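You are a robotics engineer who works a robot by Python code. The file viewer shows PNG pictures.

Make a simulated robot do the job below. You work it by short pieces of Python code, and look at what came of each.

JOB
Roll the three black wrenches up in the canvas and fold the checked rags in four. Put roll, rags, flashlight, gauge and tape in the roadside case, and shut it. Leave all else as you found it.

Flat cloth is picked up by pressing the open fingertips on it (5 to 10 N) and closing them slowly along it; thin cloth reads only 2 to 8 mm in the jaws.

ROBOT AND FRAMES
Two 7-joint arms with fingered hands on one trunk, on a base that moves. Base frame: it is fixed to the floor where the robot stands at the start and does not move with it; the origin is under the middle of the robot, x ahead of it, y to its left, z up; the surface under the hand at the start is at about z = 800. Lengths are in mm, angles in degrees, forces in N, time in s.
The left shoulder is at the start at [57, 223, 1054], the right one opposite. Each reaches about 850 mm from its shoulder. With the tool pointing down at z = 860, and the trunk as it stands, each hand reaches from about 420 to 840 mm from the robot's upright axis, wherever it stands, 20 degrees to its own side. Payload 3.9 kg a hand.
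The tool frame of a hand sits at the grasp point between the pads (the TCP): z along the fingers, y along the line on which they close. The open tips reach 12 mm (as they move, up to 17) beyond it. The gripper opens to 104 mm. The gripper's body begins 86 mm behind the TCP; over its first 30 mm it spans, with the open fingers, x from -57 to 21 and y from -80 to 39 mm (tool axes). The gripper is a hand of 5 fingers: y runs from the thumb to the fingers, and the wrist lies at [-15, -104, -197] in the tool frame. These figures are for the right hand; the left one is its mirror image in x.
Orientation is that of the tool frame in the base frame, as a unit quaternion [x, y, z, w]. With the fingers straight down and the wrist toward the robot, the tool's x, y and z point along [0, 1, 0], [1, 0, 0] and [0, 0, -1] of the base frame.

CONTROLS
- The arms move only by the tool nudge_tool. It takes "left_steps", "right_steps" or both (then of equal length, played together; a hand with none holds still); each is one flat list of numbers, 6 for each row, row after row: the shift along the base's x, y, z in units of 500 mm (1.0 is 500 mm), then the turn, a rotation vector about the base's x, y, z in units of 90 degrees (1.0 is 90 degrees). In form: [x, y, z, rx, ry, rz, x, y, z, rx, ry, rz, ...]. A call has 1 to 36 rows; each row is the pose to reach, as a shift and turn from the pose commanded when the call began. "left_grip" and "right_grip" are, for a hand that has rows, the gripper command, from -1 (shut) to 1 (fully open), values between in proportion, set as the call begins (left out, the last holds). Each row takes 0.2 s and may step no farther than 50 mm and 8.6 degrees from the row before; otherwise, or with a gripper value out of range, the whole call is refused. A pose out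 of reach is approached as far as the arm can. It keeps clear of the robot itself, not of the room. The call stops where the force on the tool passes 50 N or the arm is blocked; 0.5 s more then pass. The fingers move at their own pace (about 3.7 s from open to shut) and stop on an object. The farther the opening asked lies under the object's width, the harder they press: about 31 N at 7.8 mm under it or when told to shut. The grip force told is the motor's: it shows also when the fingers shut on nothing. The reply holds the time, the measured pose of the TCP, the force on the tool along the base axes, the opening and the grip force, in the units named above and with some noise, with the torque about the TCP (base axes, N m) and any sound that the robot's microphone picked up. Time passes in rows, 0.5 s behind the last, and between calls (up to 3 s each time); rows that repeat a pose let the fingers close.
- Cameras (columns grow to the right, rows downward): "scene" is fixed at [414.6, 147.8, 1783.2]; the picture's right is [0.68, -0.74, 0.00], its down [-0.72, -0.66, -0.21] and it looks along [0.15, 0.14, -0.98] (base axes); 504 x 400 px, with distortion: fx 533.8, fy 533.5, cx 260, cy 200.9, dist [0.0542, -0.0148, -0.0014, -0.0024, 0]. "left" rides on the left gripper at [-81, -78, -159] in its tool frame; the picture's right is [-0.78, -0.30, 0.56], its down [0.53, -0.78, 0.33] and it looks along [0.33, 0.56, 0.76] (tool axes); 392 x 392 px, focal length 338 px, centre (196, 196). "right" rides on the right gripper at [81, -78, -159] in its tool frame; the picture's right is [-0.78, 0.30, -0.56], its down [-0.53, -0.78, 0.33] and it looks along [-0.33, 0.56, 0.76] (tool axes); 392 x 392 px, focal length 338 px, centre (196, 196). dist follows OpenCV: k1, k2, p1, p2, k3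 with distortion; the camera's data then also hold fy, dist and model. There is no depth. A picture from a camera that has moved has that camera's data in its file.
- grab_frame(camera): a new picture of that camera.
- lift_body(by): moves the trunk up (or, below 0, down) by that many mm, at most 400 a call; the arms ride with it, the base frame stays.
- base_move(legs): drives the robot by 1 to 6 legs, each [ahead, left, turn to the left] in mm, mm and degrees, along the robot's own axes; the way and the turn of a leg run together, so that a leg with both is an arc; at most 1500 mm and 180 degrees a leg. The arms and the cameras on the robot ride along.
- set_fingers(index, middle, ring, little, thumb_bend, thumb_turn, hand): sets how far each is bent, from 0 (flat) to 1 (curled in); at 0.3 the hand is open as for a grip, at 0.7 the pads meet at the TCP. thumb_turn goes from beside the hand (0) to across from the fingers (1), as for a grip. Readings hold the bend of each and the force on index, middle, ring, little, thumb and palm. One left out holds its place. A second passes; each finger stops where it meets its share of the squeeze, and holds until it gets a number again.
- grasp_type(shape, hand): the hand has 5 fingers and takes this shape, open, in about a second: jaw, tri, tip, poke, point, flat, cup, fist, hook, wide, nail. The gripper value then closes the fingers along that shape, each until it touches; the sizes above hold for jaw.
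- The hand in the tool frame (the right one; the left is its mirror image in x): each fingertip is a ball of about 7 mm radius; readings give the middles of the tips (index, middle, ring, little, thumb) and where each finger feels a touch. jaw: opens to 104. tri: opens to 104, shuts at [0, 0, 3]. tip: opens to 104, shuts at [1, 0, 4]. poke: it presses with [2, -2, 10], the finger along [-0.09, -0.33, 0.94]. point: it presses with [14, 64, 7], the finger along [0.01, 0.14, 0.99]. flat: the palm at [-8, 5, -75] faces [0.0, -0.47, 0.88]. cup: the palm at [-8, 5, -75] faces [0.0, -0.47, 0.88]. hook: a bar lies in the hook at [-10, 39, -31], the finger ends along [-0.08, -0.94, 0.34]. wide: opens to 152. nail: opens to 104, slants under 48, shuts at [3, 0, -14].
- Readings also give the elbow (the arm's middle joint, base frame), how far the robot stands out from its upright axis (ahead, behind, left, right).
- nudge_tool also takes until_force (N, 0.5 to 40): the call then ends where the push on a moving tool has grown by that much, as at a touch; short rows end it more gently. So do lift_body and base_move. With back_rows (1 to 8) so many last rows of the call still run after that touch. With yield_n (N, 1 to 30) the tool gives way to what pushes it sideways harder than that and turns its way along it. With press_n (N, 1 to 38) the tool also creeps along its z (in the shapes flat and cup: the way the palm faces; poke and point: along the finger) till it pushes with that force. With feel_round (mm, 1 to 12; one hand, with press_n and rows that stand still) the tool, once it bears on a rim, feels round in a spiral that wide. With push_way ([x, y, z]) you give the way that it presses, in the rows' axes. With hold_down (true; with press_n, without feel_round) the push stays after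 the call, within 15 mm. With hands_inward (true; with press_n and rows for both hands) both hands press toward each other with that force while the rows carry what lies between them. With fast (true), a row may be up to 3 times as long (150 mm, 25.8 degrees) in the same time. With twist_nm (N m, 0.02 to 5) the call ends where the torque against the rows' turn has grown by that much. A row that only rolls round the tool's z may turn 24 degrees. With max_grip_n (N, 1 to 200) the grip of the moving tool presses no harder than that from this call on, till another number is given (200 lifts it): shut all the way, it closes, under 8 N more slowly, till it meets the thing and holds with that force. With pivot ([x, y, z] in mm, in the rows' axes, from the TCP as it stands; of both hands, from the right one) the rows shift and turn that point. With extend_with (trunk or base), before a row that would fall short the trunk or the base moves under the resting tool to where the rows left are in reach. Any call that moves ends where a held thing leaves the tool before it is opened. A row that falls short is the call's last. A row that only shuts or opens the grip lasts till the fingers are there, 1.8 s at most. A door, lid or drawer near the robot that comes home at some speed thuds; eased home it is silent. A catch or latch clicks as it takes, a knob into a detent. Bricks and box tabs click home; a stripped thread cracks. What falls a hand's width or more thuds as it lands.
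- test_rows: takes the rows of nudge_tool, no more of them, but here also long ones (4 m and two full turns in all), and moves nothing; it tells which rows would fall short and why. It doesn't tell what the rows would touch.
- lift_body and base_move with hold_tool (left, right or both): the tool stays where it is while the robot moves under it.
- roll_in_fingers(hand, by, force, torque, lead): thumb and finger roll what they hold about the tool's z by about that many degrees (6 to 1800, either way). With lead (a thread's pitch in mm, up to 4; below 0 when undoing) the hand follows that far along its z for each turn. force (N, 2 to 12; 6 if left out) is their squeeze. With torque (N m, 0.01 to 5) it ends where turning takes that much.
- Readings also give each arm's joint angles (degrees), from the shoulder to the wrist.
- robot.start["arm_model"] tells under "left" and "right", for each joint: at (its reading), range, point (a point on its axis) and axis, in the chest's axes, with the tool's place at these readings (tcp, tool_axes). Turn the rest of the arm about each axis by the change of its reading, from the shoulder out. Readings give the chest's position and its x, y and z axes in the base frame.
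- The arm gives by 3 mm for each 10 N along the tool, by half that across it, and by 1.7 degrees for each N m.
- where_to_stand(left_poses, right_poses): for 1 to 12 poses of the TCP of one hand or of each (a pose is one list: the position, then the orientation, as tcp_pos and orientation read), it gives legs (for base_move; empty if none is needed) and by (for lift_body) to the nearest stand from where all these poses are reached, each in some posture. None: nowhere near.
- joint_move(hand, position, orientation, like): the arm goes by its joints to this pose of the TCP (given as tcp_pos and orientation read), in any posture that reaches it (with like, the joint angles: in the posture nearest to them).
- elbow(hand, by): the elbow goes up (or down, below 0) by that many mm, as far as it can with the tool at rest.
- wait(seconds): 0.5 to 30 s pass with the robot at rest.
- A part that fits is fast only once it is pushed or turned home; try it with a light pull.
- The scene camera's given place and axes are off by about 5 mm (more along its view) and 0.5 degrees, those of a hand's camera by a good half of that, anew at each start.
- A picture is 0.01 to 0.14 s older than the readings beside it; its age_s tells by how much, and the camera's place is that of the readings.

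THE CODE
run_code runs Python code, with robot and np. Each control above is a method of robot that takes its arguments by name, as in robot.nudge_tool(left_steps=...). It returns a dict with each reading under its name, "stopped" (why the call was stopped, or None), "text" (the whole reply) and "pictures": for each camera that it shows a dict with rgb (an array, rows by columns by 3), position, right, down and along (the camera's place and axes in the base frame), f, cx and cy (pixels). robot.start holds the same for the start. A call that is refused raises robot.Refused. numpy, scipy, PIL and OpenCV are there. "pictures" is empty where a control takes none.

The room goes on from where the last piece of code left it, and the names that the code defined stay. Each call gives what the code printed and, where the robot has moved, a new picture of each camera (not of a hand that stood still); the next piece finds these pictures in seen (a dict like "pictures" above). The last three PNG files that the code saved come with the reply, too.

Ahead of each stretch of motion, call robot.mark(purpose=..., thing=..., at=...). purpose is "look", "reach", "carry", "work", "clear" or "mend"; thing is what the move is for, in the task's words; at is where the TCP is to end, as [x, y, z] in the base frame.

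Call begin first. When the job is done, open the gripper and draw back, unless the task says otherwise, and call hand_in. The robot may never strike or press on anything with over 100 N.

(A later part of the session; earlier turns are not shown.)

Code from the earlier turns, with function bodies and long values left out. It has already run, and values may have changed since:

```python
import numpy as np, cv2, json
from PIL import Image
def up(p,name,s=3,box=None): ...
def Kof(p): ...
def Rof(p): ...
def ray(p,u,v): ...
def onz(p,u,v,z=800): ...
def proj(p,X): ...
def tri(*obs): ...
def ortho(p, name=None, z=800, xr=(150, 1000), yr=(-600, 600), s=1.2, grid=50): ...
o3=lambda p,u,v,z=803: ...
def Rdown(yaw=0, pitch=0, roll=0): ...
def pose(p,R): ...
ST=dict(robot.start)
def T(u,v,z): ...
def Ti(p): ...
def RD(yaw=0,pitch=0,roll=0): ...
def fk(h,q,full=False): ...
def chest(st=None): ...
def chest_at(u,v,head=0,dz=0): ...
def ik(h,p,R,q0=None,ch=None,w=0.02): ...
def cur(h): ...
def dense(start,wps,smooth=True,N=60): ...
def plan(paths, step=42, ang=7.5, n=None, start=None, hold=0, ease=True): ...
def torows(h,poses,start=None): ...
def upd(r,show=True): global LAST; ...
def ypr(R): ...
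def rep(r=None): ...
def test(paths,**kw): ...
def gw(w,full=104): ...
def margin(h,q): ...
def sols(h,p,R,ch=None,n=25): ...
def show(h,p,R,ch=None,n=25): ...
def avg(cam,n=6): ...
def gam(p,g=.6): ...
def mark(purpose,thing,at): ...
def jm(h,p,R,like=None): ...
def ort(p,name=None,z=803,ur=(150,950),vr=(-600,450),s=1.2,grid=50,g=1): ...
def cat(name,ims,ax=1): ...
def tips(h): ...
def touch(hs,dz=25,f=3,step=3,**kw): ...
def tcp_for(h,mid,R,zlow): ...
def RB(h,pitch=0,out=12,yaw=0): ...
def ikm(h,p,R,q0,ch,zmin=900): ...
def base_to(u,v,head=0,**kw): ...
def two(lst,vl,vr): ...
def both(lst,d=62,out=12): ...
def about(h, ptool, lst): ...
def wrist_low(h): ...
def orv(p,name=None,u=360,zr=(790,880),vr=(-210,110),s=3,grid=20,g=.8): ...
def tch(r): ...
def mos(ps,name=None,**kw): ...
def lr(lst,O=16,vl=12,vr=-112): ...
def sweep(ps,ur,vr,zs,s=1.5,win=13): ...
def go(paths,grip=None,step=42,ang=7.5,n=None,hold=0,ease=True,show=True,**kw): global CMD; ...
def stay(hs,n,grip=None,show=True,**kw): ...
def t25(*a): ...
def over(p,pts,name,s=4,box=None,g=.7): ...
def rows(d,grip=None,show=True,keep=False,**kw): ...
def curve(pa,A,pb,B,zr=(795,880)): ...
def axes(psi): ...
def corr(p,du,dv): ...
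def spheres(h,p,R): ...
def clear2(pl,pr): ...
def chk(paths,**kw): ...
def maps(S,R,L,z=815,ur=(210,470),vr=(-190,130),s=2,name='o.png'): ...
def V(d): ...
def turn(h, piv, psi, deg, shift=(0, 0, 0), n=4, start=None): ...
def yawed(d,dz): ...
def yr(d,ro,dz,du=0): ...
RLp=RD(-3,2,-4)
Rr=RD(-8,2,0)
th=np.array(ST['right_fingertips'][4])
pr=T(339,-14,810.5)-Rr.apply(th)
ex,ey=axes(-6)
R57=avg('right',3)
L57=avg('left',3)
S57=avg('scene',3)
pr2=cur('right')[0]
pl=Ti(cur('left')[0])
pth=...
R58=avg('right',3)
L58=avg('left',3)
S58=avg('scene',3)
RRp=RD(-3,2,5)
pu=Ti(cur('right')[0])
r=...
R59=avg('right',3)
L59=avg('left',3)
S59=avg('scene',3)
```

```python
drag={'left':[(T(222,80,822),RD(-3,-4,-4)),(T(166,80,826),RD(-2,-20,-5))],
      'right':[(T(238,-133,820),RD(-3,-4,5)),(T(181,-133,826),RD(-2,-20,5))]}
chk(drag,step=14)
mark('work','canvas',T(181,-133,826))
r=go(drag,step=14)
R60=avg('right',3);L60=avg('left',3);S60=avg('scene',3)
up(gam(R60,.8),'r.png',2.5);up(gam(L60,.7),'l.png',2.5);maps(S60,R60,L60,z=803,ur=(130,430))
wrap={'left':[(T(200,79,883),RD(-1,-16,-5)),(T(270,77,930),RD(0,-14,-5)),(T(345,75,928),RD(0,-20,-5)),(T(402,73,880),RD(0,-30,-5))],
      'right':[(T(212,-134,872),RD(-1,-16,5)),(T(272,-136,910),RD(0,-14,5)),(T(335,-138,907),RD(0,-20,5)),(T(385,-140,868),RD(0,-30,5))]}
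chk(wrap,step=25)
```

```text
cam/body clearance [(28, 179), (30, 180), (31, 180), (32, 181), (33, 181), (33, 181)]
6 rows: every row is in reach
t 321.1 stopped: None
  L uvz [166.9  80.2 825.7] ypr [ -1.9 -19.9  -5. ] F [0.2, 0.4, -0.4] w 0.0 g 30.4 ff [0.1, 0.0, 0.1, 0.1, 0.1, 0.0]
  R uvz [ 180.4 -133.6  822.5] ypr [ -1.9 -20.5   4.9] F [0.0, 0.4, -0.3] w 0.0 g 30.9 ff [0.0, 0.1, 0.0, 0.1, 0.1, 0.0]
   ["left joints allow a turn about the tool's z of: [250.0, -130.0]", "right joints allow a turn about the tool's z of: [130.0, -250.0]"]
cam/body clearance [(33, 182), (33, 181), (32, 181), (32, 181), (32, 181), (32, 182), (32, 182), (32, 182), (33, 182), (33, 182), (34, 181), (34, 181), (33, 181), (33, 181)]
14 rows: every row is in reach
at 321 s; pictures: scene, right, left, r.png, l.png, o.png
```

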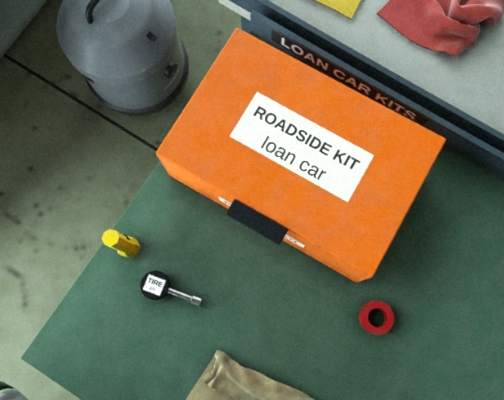

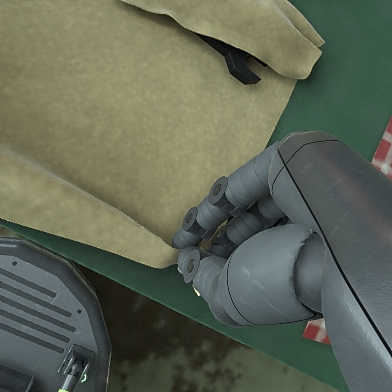

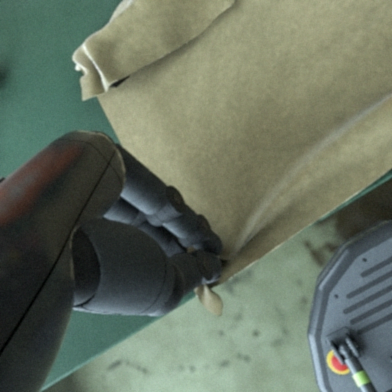

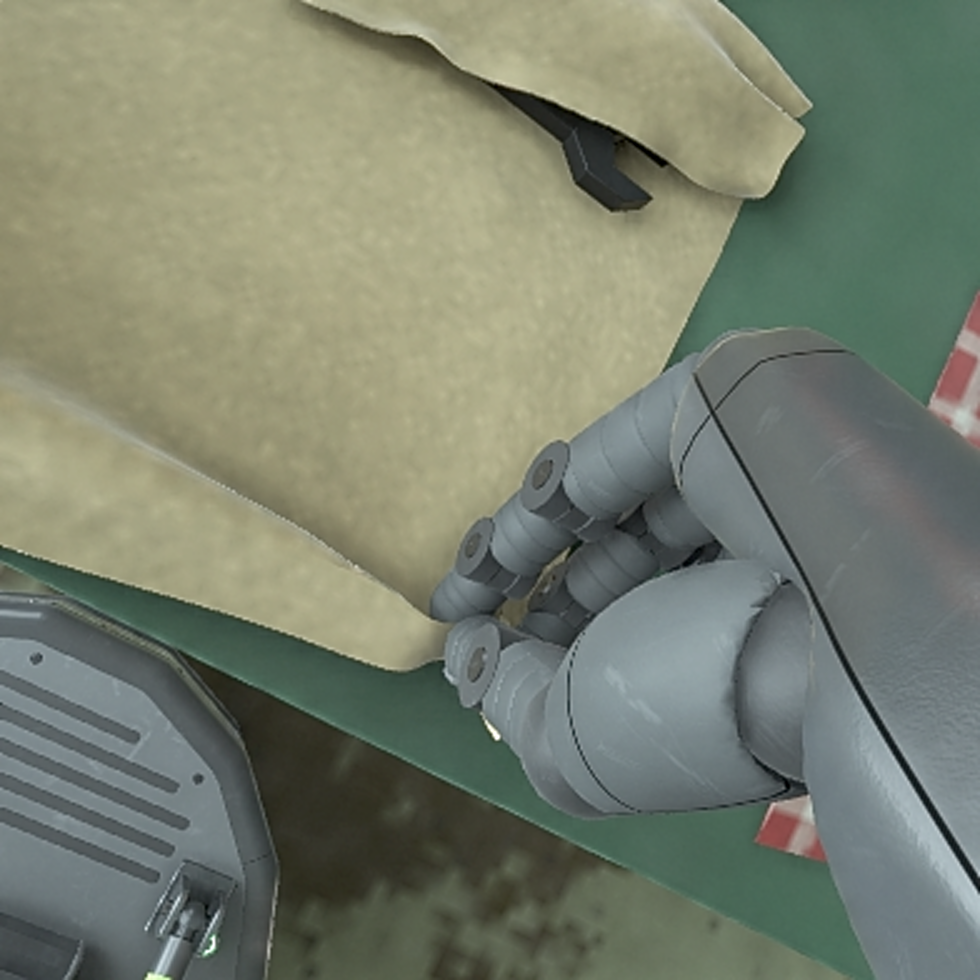

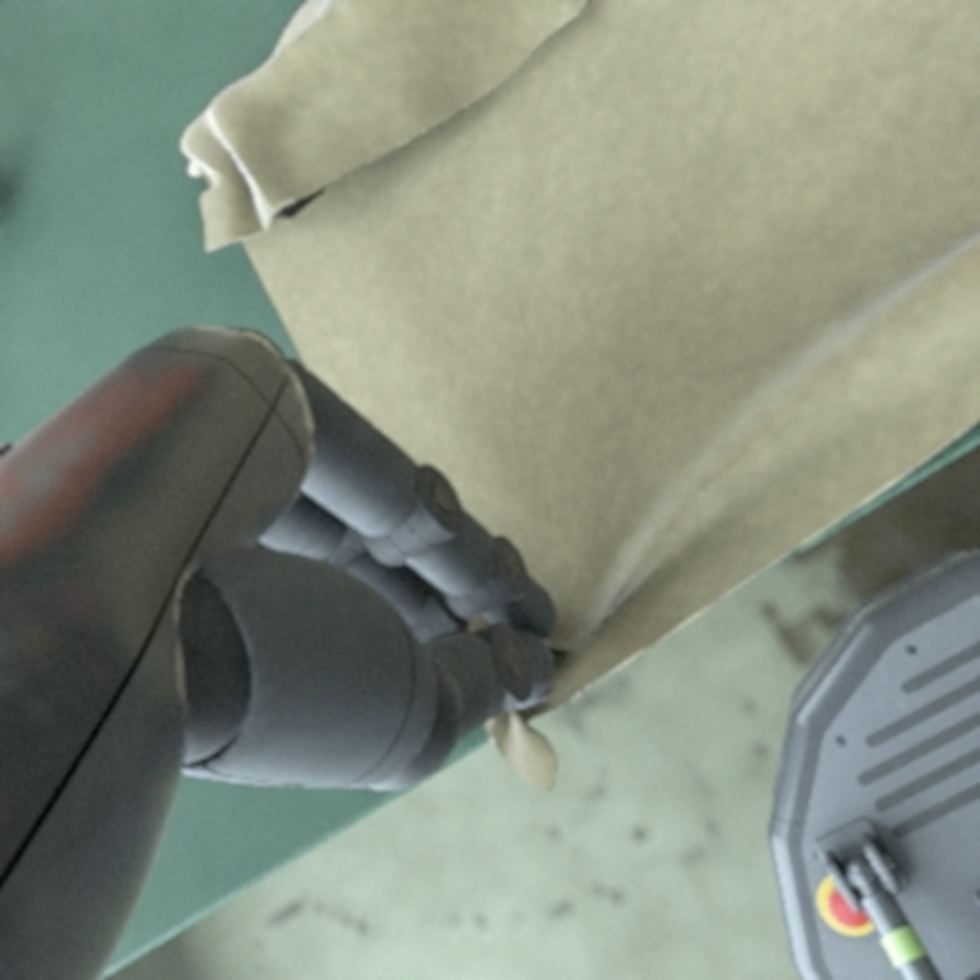

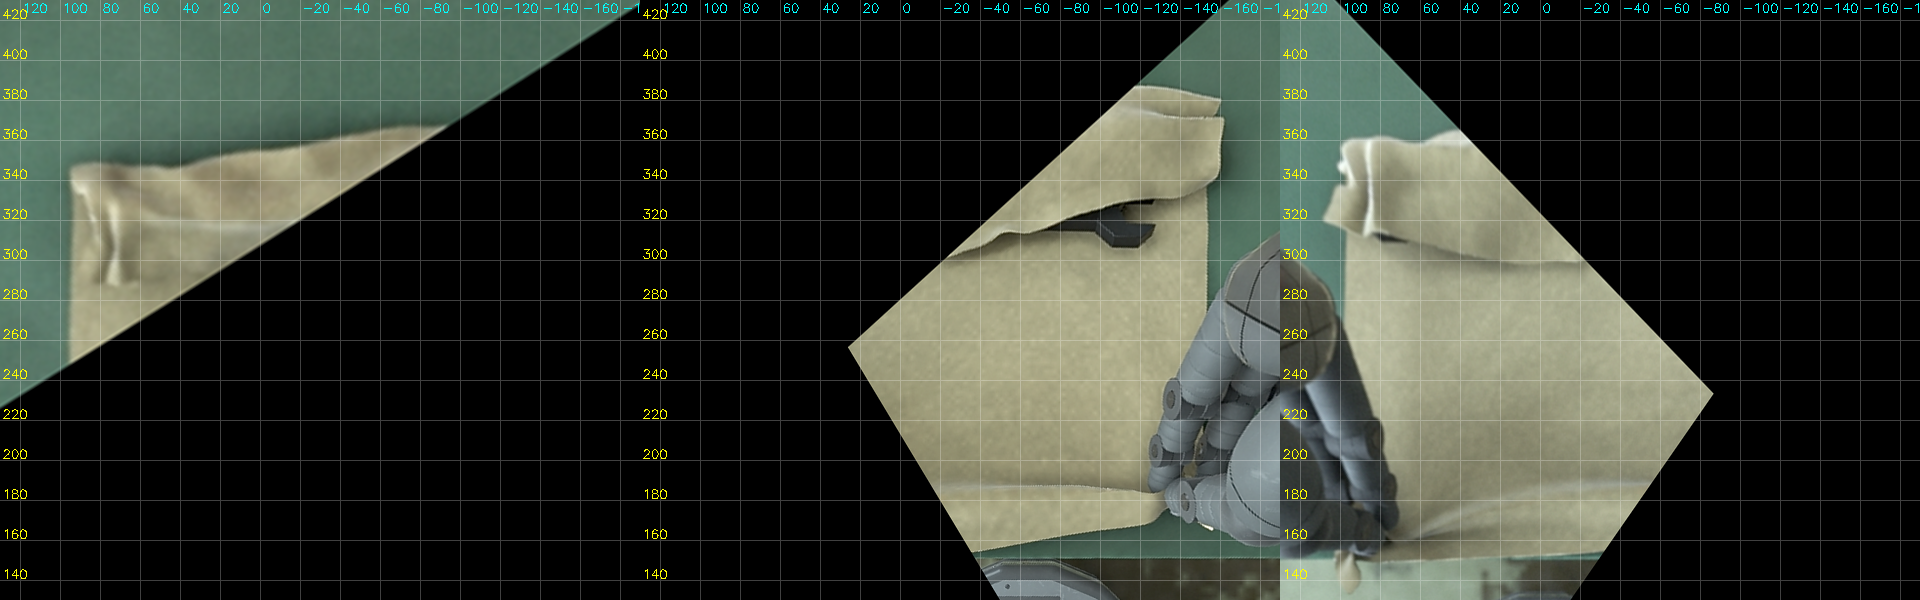

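```python
wrap={'left':[(T(198,80,882),RD(-1,-16,-5)),(T(268,80,929),RD(0,-14,-5)),(T(343,80,925),RD(0,-20,-5)),(T(400,80,876),RD(0,-30,-5))],
      'right':[(T(210,-134,874),RD(-1,-16,5)),(T(272,-134,914),RD(0,-14,5)),(T(337,-134,911),RD(0,-20,5)),(T(390,-134,869),RD(0,-30,5))]}
mark('work','canvas',T(390,-134,869))
r=go(wrap,step=25)
R61=avg('right',3);L61=avg('left',3);S61=avg('scene',3)
up(gam(R61,.8),'r.png',2.5);up(gam(L61,.7),'l.png',2.5);up(S61,'s.png',6,box=(150,290,400,400))
```

```text
t 324.4 stopped: None
  L uvz [399.3  80.  875.2] ypr [  0.2 -30.1  -5.2] F [-0.3, 0.8, -0.2] w 0.0 g 3.0 ff [0.0, 0.0, 0.0, 0.0, 0.0, 0.0]
  R uvz [ 390.4 -134.3  868.5] ypr [  0.2 -30.    4.9] F [-0.3, 0.3, 0.0] w 0.0 g 30.8 ff [0.0, 0.0, 0.0, 0.1, 0.1, 0.1]
   ["left joints allow a turn about the tool's z of: [100.0, -90.0]", "right joints allow a turn about the tool's z of: [80.0, -100.0]"]
at 324 s; pictures: scene, right, left, r.png, l.png, s.png
```

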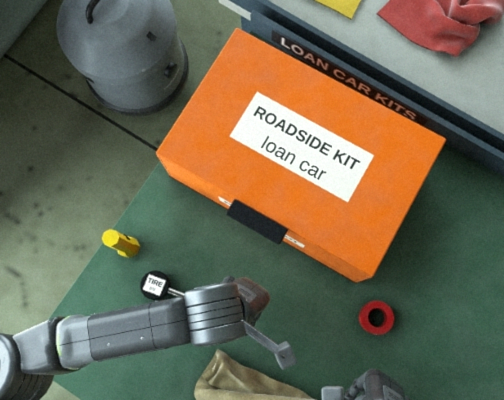

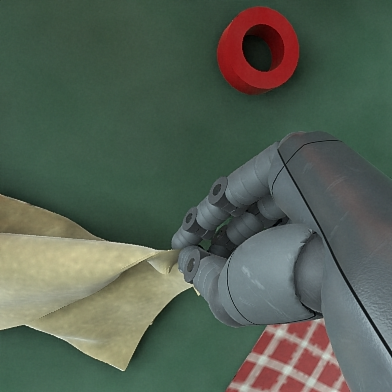

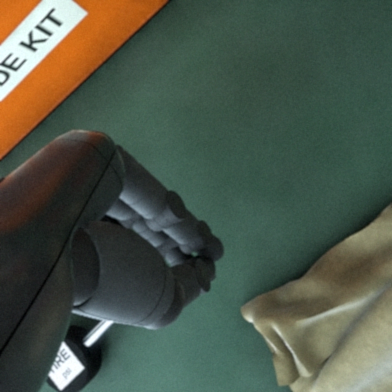

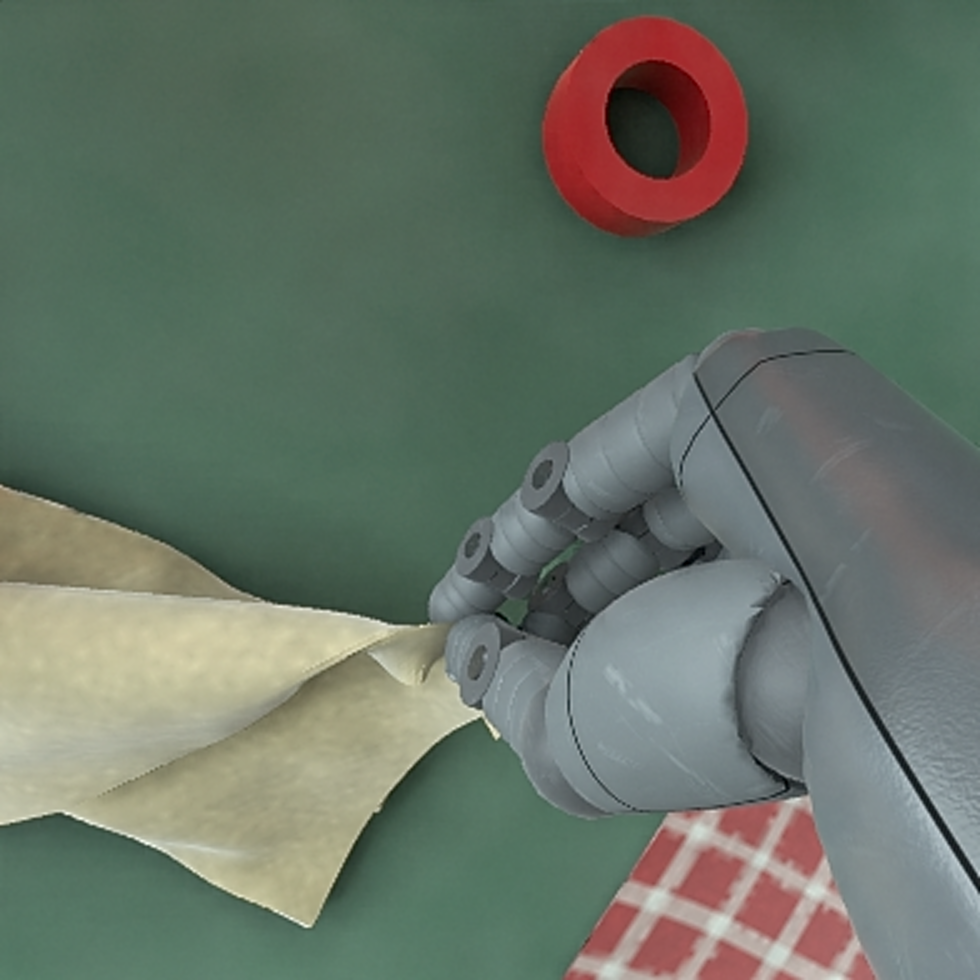

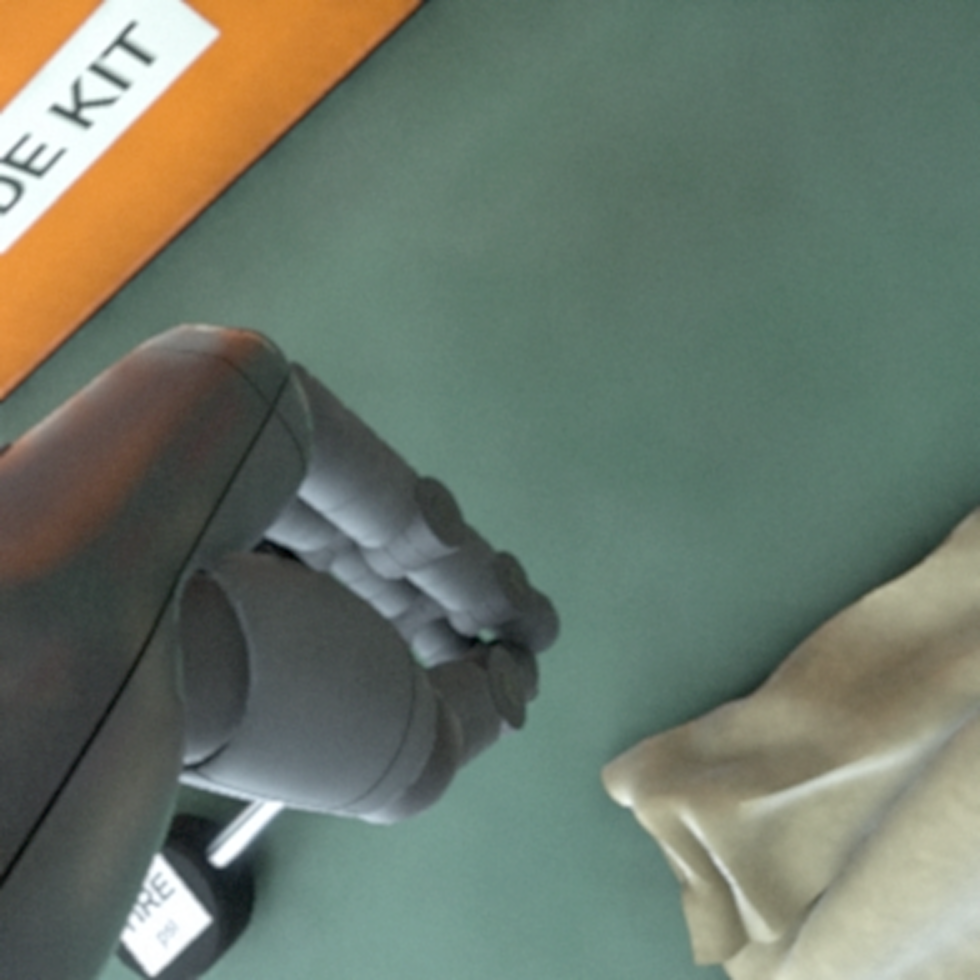

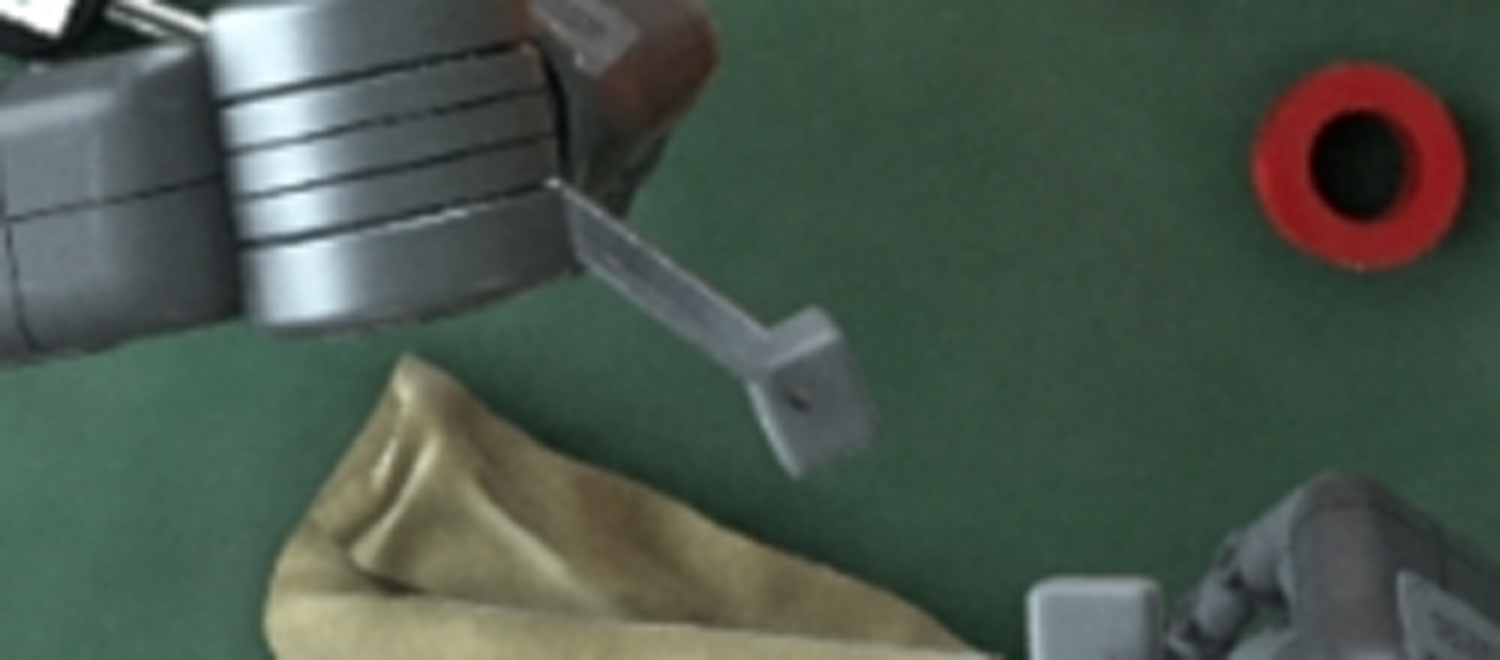

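```python
pth={'left':[(T(340,110,905),RD(-20,-18,0)),(T(255,115,905),RD(-48,-5,4))]}
chk(pth)
mark('mend','canvas',T(255,115,905))
r=go(pth,grip={'left':gw(50)})
R62=avg('right',3);L62=avg('left',3);S62=avg('scene',3)
up(gam(L62,.7),'l.png',2.5);maps(S62,R62,L62,z=812,ur=(130,430))
```

```text
cam/body clearance [(39, 186), (59, 194), (86, 195), (115, 196), (139, 195), (142, 196), (146, 198), (153, 201), (156, 203)]
9 rows: every row is in reach
t 326.7 stopped: None
  L uvz [255.7 115.7 905.5] ypr [-48.1  -5.1   4.2] F [-0.5, 0.6, -0.3] w 50.0 g 0.1 ff [0.1, 0.0, 0.0, 0.1, 0.0, 0.1]
  R uvz [ 390.2 -133.2  868.1] ypr [  0.  -30.    4.9] F [-0.1, 0.2, -0.1] w 0.0 g 31.3 ff [0.0, 0.1, 0.0, 0.1, 0.0, 0.1]
   ["left joints allow a turn about the tool's z of: [200.0, -160.0]"]
at 327 s; pictures: scene, left, l.png, o.png
```

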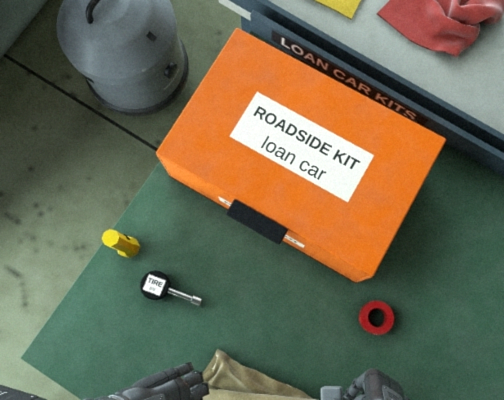

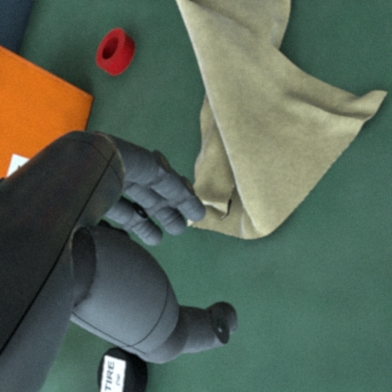

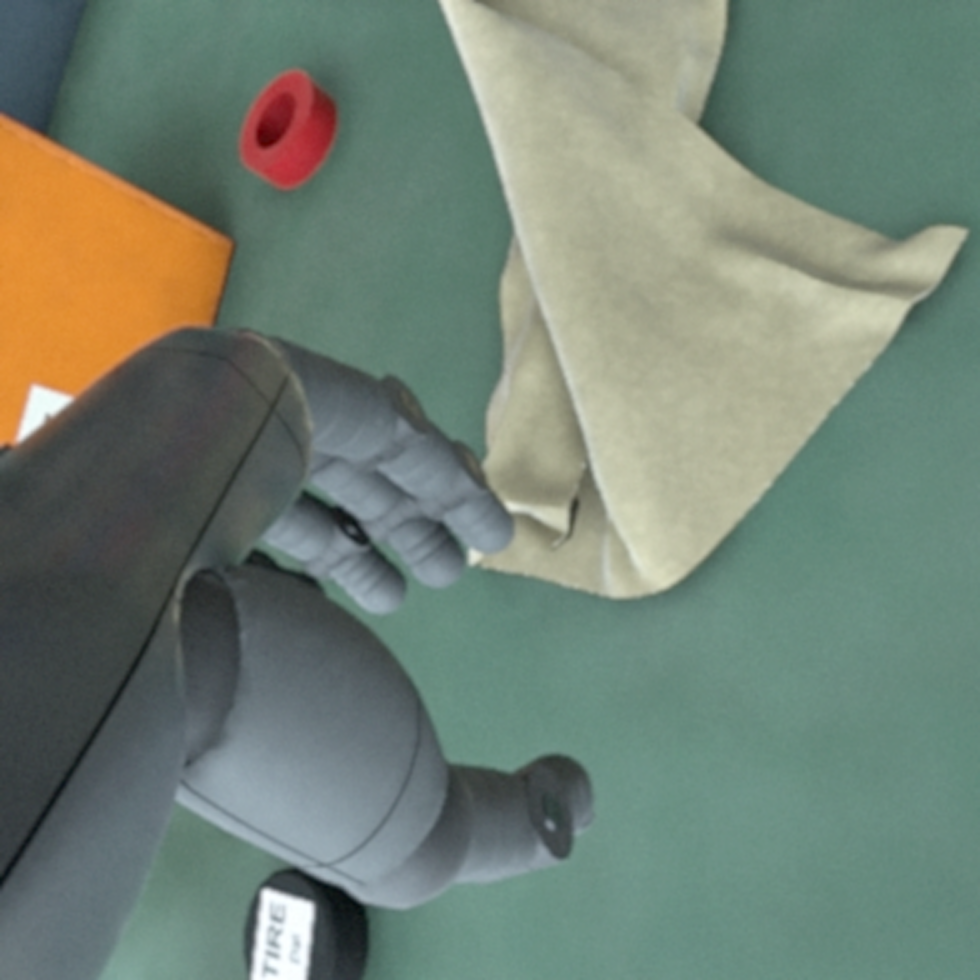

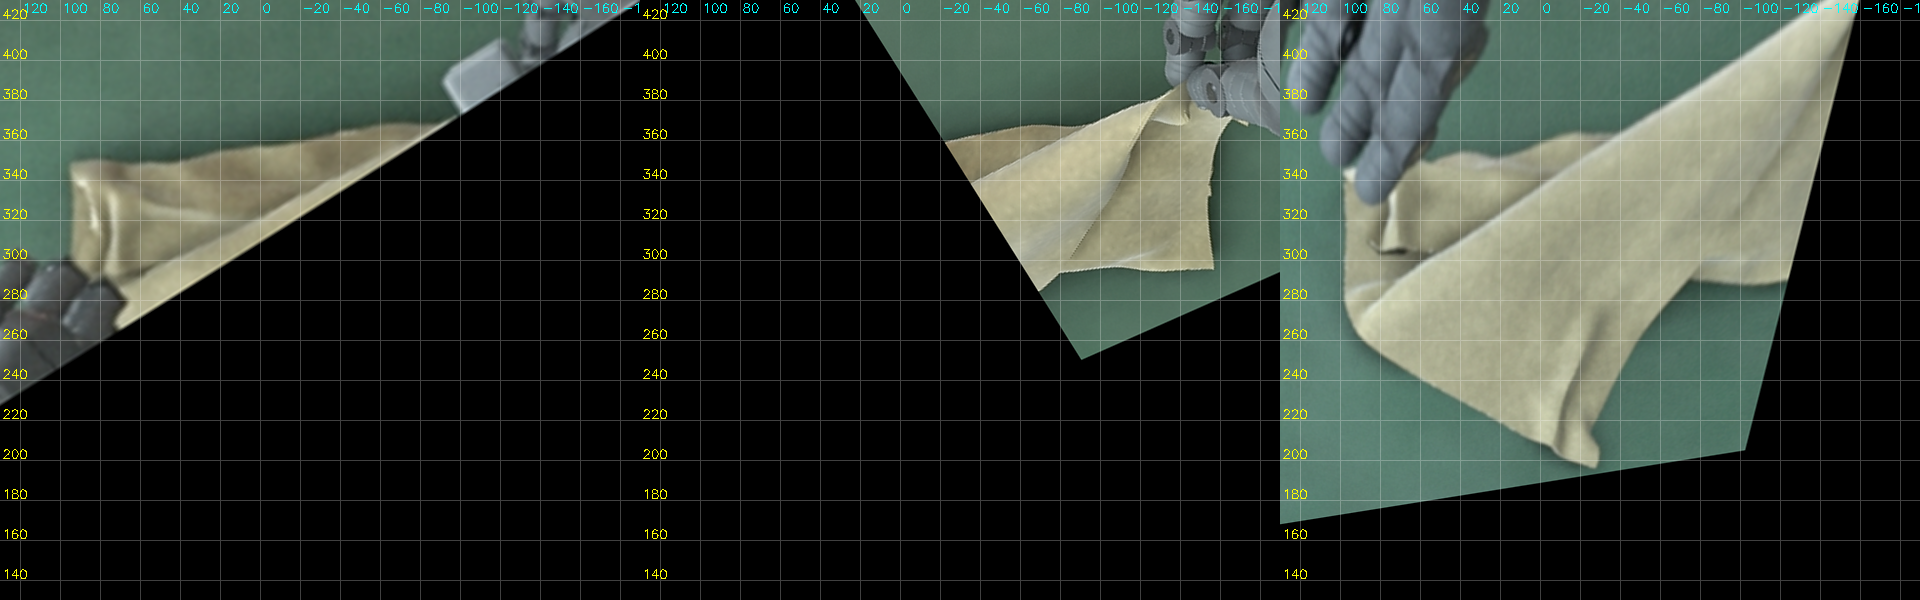

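```python
RL=RD(58,1,-3)
pth={'left':[(T(248,65,885),RD(-10,-2,2)),(T(243,20,855),RD(30,0,0)),(T(240,-5,828),RL)]}
chk(pth)
p,R=T(240,-5,812),RL
pts=[(*Ti(p+R.apply(x)),7) for x in([-6,27.5,4],[11,27.5,4],[28,28,0],[0,-27.5,2.5])];print(np.round(pts))
over(L62,pts,'o.png',2.5);
```

```text
cam/body clearance [(153, 199), (150, 194), (149, 191), (148, 187), (149, 185), (150, 182), (151, 180), (153, 177), (156, 175), (152, 174), (141, 172), (126, 167), (113, 162), (99, 157), (87, 151), (82, 149)]
16 rows: every row is in reach
[[260.  15. 809.   7.]
 [245.  24. 808.   7.]
 [231.  34. 811.   7.]
 [226. -28. 809.   7.]]
at 327 s; pictures: scene, o.png
```

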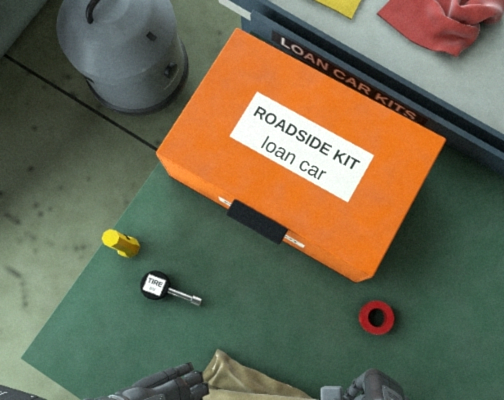

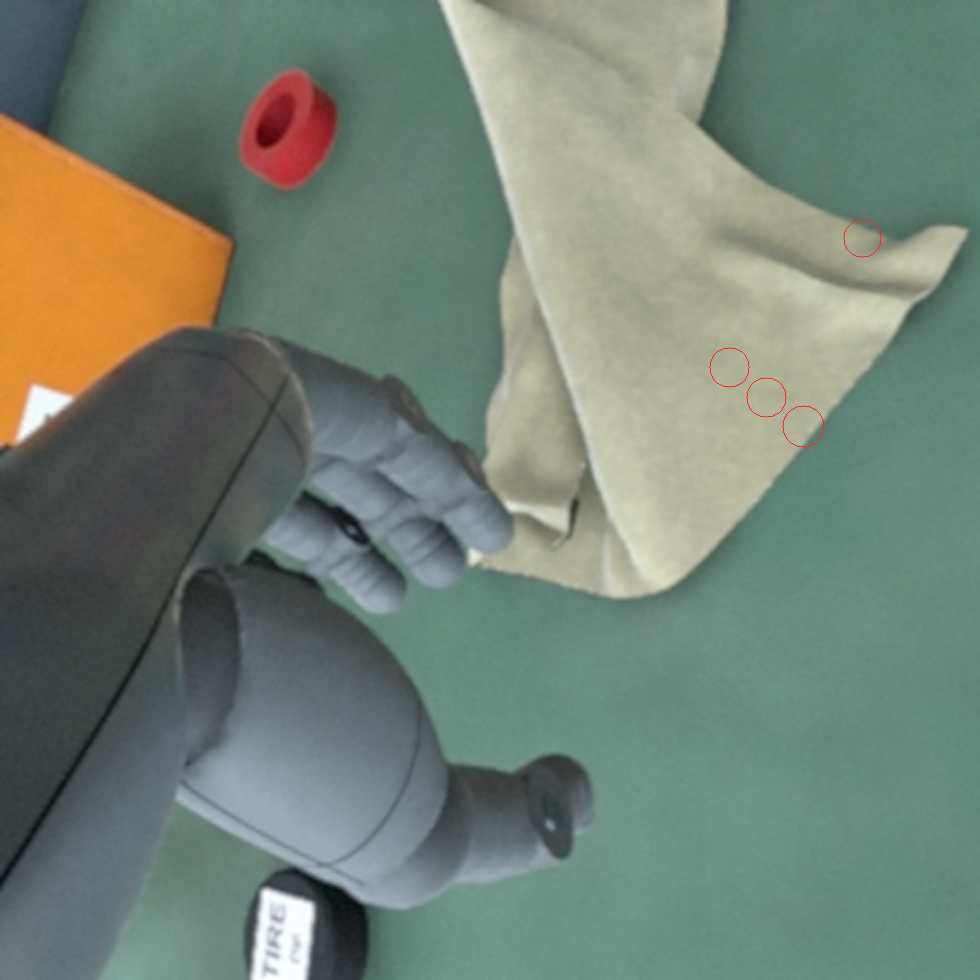

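```python
pth={'left':[(T(250,65,885),RD(-10,-2,2)),(T(247,20,855),RD(30,0,0)),(T(245,-5,828),RL)]}
mark('mend','canvas',T(245,-5,812))
r=go(pth,grip={'left':gw(38)},ang=8.3,show=False)
r=go({'left':[(T(245,-5,809),RL)]},step=4,until_force=3,ease=False,show=False)
r=stay('left',2,None,press_n=8,show=False)
print(tips('left'),ST['left_width'])
r=stay('left',7,-1,press_n=8,max_grip_n=200)
print(tips('left'));tch(r)
L63=avg('left',3);R63=avg('right',3)
up(gam(L63,.7),'l.png',2.5);up(gam(R63,.7),'r.png',2.5)
```

```text
[[263.4  13.9 808.7]
 [248.9  22.4 808.6]
 [235.7  32.3 811.1]
 [222.9  41.7 823.1]
 [231.4 -27.7 809. ]] 37.4
t 335.9 stopped: None
  L uvz [245.2  -5.8 812.5] ypr [57.7  1.2 -3.2] F [-1.9, 0.2, 9.3] w 0.0 g 31.0 ff [0.1, 0.0, 0.0, 0.0, 0.0, 0.0]
  R uvz [ 389.6 -134.4  868.6] ypr [  0.1 -29.9   5. ] F [-0.2, 0.3, -0.2] w 0.0 g 30.7 ff [0.1, 0.0, 0.0, 0.0, 0.0, 0.1]
   ["left joints allow a turn about the tool's z of: [130.0, -10.0]"]
[[251.3  -7.2 808.8]
 [237.3  -0.3 809. ]
 [222.2   7.7 810.1]
 [209.8  18.9 822.4]
 [240.8 -13.6 810.2]]
[]
at 336 s; pictures: scene, left, l.png, r.png
```

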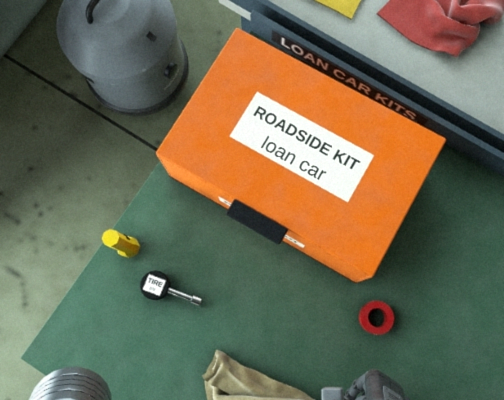

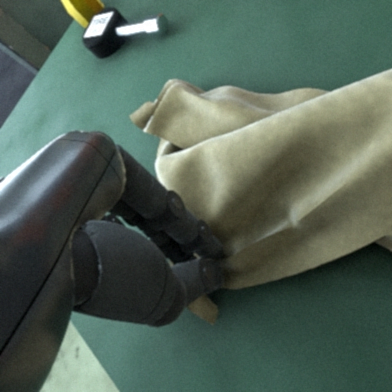

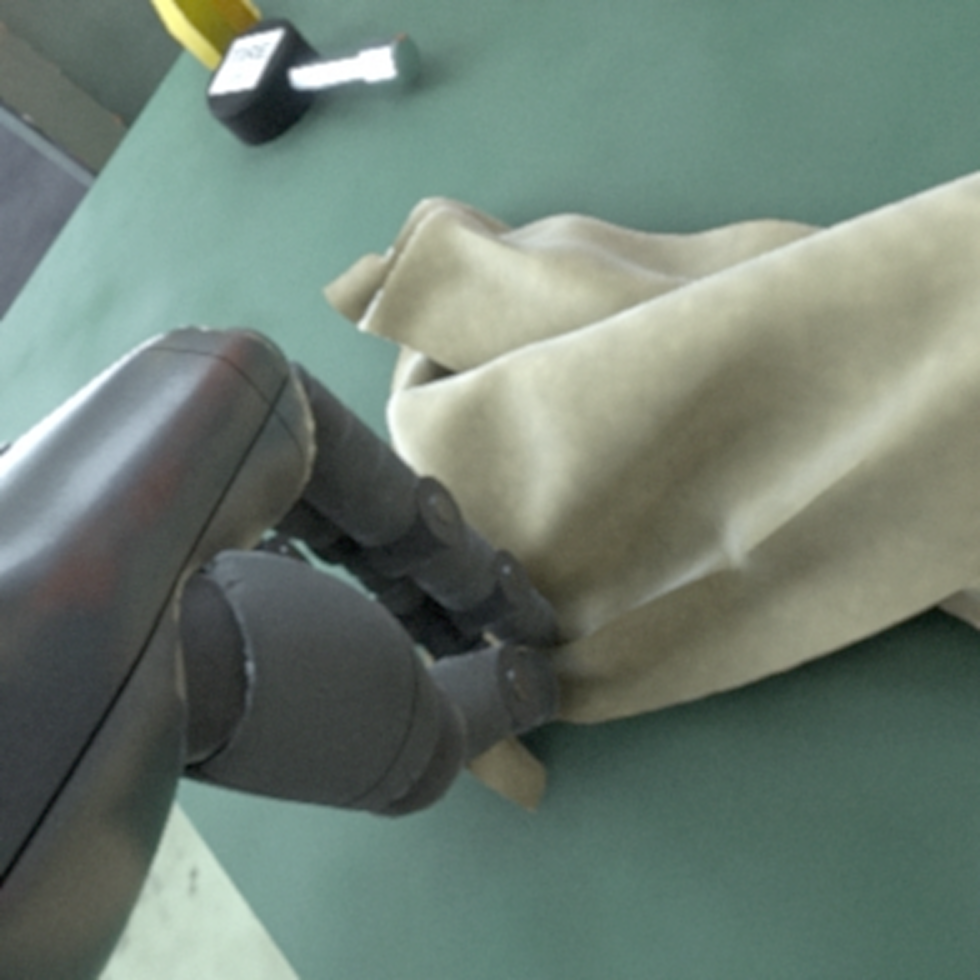

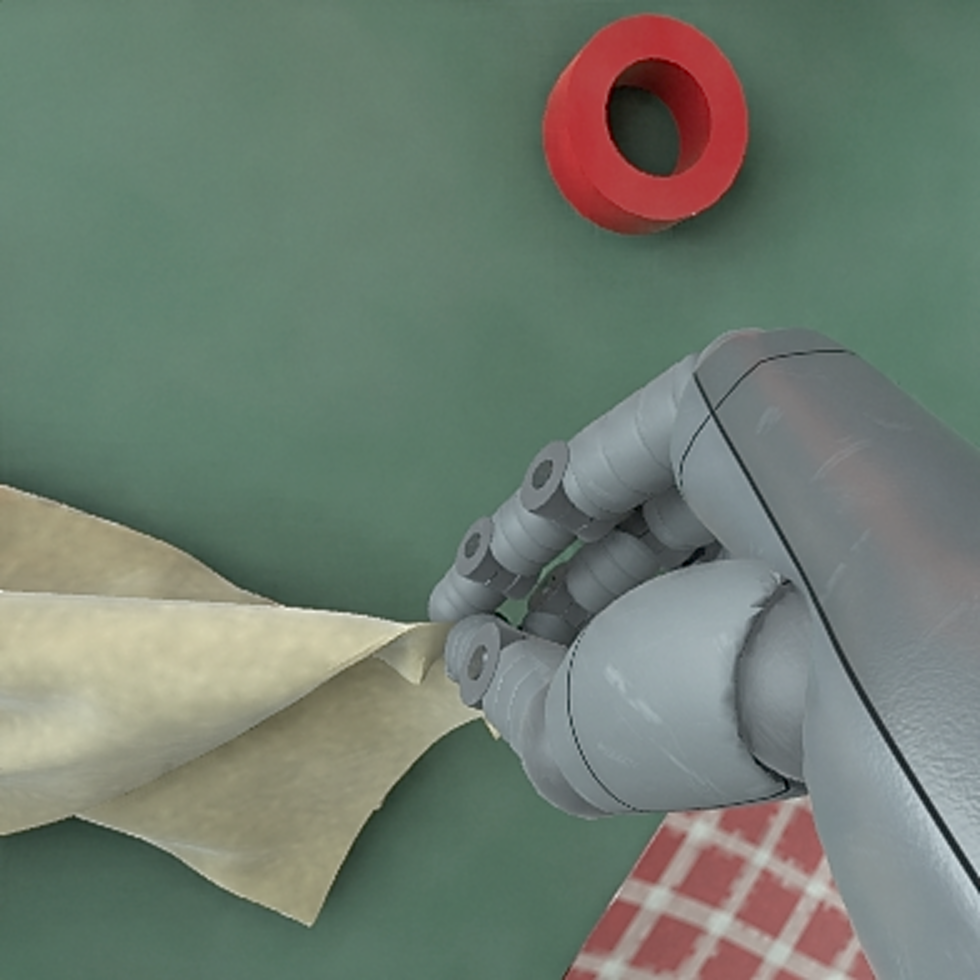

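```python
wrap={'left':[(T(255,10,850),RD(48,-2,-3)),(T(290,40,893),RD(32,-10,-4)),(T(345,60,898),RD(14,-20,-5)),(T(394,68,866),RD(2,-30,-6))],
      'right':[(T(380,-131,876),RD(0,-30,5)),(T(372,-130,886),RD(0,-30,6)),(T(378,-131,880),RD(0,-30,6)),(T(392,-133,864),RD(0,-30,6))]}
chk(wrap,step=25)
mark('work','canvas',T(394,68,866))
r=go(wrap,step=25)
R64=avg('right',3);L64=avg('left',3);S64=avg('scene',3)
up(gam(R64,.8),'r.png',2.5);up(gam(L64,.7),'l.png',2.5);up(S64,'s.png',6,box=(150,290,400,400))
```

```text
cam/body clearance [(76, 144), (82, 144), (75, 146), (60, 151), (49, 155), (38, 158), (30, 162), (26, 166), (23, 170), (24, 172), (25, 172)]
11 rows: every row is in reach
t 338.5 stopped: None
  L uvz [393.9  69.5 862.1] ypr [  1.9 -30.2  -6. ] F [-0.1, 1.0, -0.3] w 0.0 g 31.1 ff [0.0, 0.0, 0.0, 0.0, 0.0, 0.0]
  R uvz [ 392.6 -132.1  863.6] ypr [  0.1 -30.    6.1] F [-0.2, 0.4, -0.2] w 0.0 g 31.4 ff [0.0, 0.1, 0.1, 0.0, 0.0, 0.0]
   ["left joints allow a turn about the tool's z of: [100.0, -90.0]", "right joints allow a turn about the tool's z of: [80.0, -100.0]"]
at 339 s; pictures: scene, right, left, r.png, l.png, s.png
```

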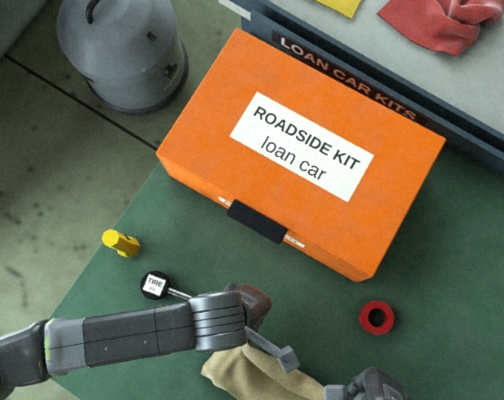

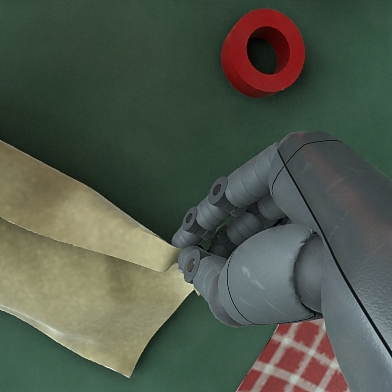

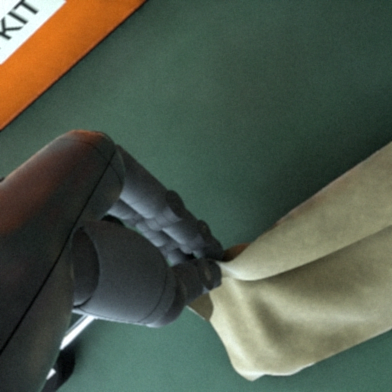

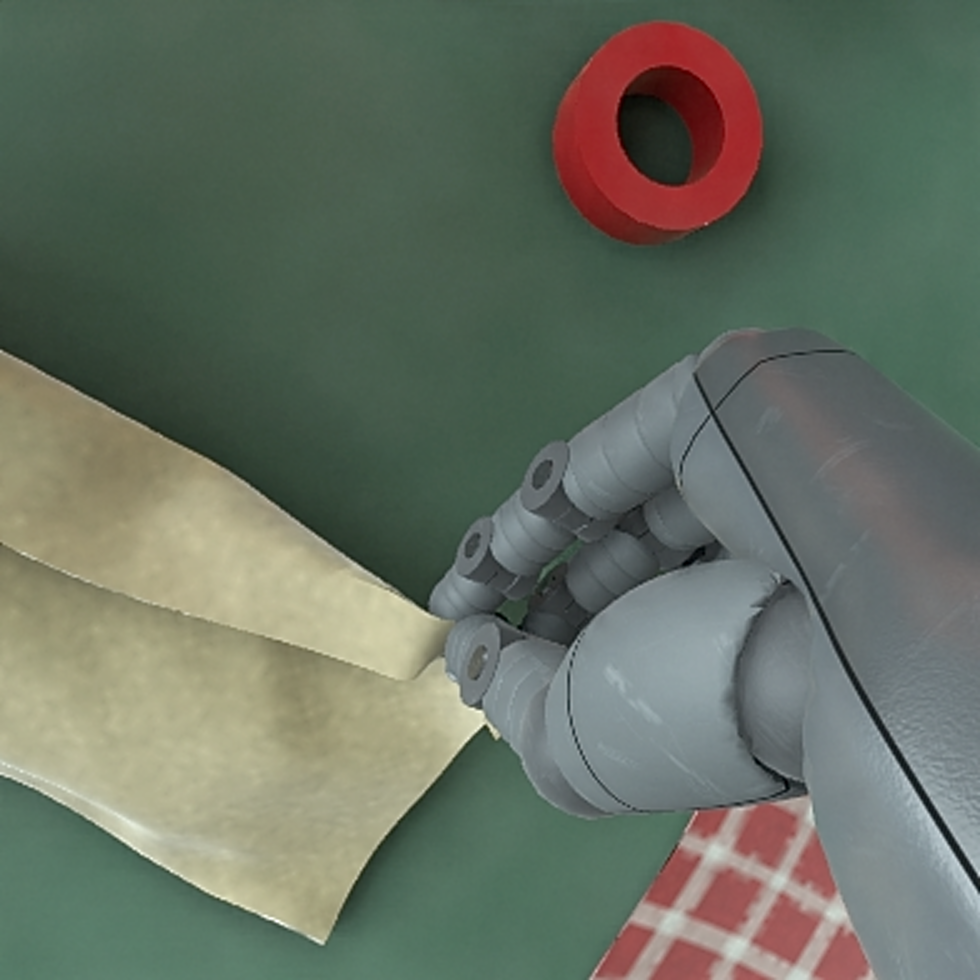

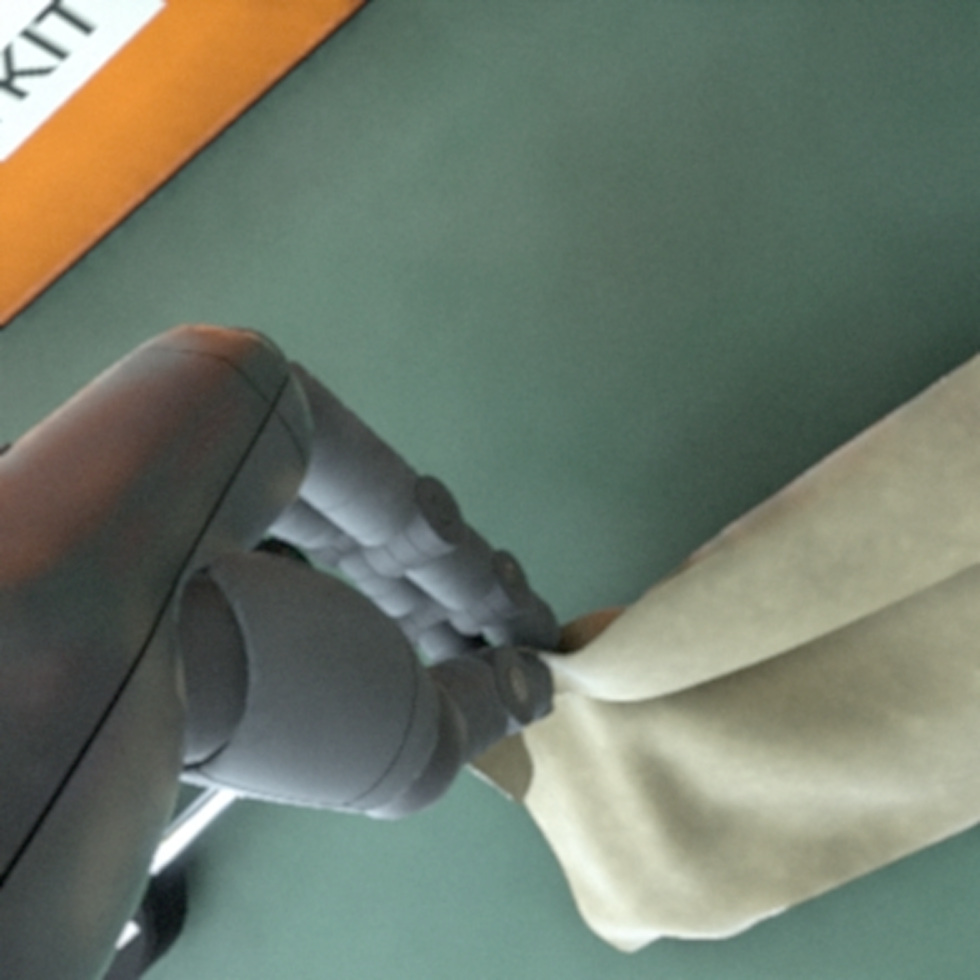

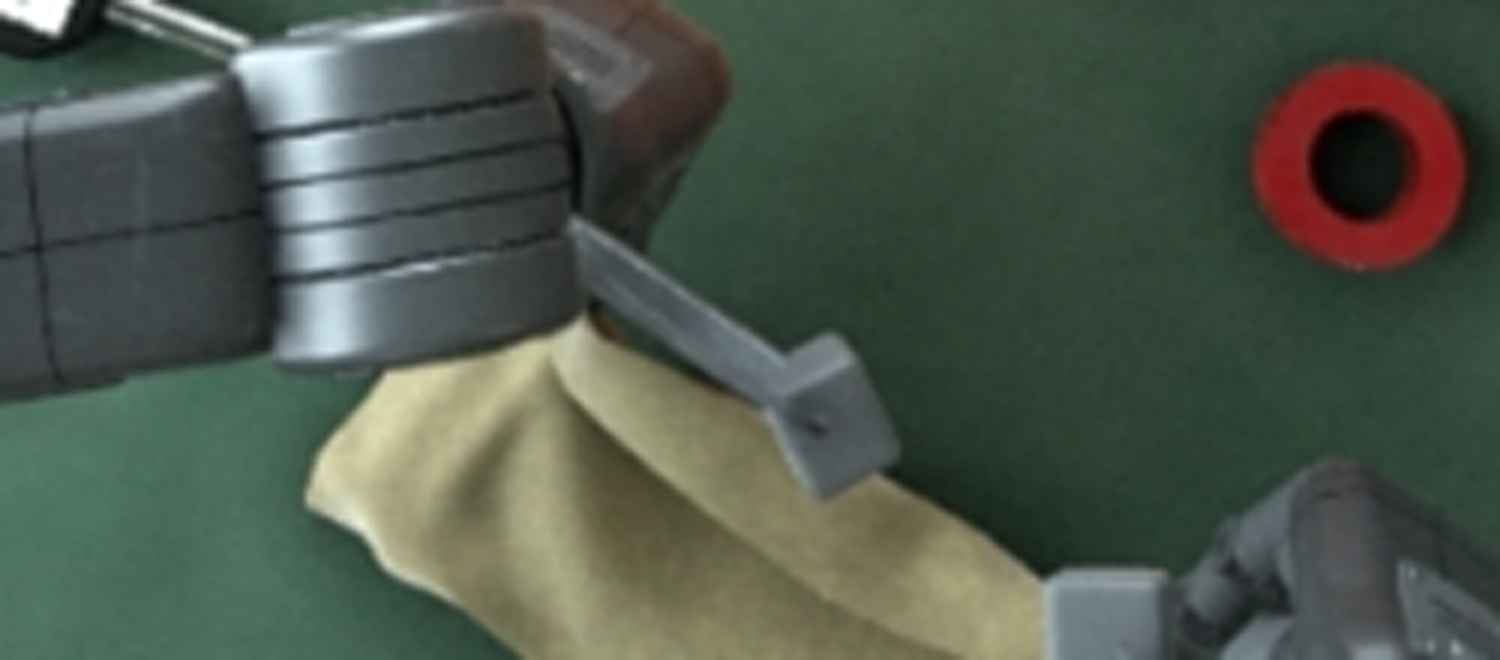

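```python
maps(S64,R64,L64,z=812,ur=(250,470),name='o0.png')
wrap={'left':[(T(412,68,845),RD(1,-35,-6)),(T(422,68,826),RD(0,-38,-6))],
      'right':[(T(412,-133,845),RD(0,-35,6)),(T(424,-133,826),RD(0,-38,6))]}
chk(wrap,step=9)
r=go(wrap,step=9)
R65=avg('right',3);L65=avg('left',3);S65=avg('scene',3)
maps(S65,R65,L65,z=812,ur=(250,470),name='o1.png')
cat('o.png',[np.array(Image.open('o0.png')),np.array(Image.open('o1.png'))],0)
up(gam(R65,.8),'r.png',2.5);up(gam(L65,.7),'l.png',2.5)
```

```text
cam/body clearance [(26, 173), (26, 172), (25, 171), (25, 171), (25, 170), (24, 170), (24, 170)]
7 rows: every row is in reach
t 340.4 stopped: None
  L uvz [422.2  67.5 826.3] ypr [  0.1 -37.9  -5.9] F [-0.6, 1.2, -0.8] w 0.0 g 31.0 ff [0.1, 0.0, 0.1, 0.0, 0.0, 0.1]
  R uvz [ 424.2 -133.3  825.7] ypr [  0.2 -37.8   5.8] F [-0.2, 0.3, -0.1] w 0.0 g 31.2 ff [0.0, 0.0, 0.0, 0.0, 0.0, 0.1]
   ["left joints allow a turn about the tool's z of: [70.0, -60.0]", "right joints allow a turn about the tool's z of: [60.0, -60.0]"]
at 340 s; pictures: scene, right, left, o.png, r.png, l.png
```

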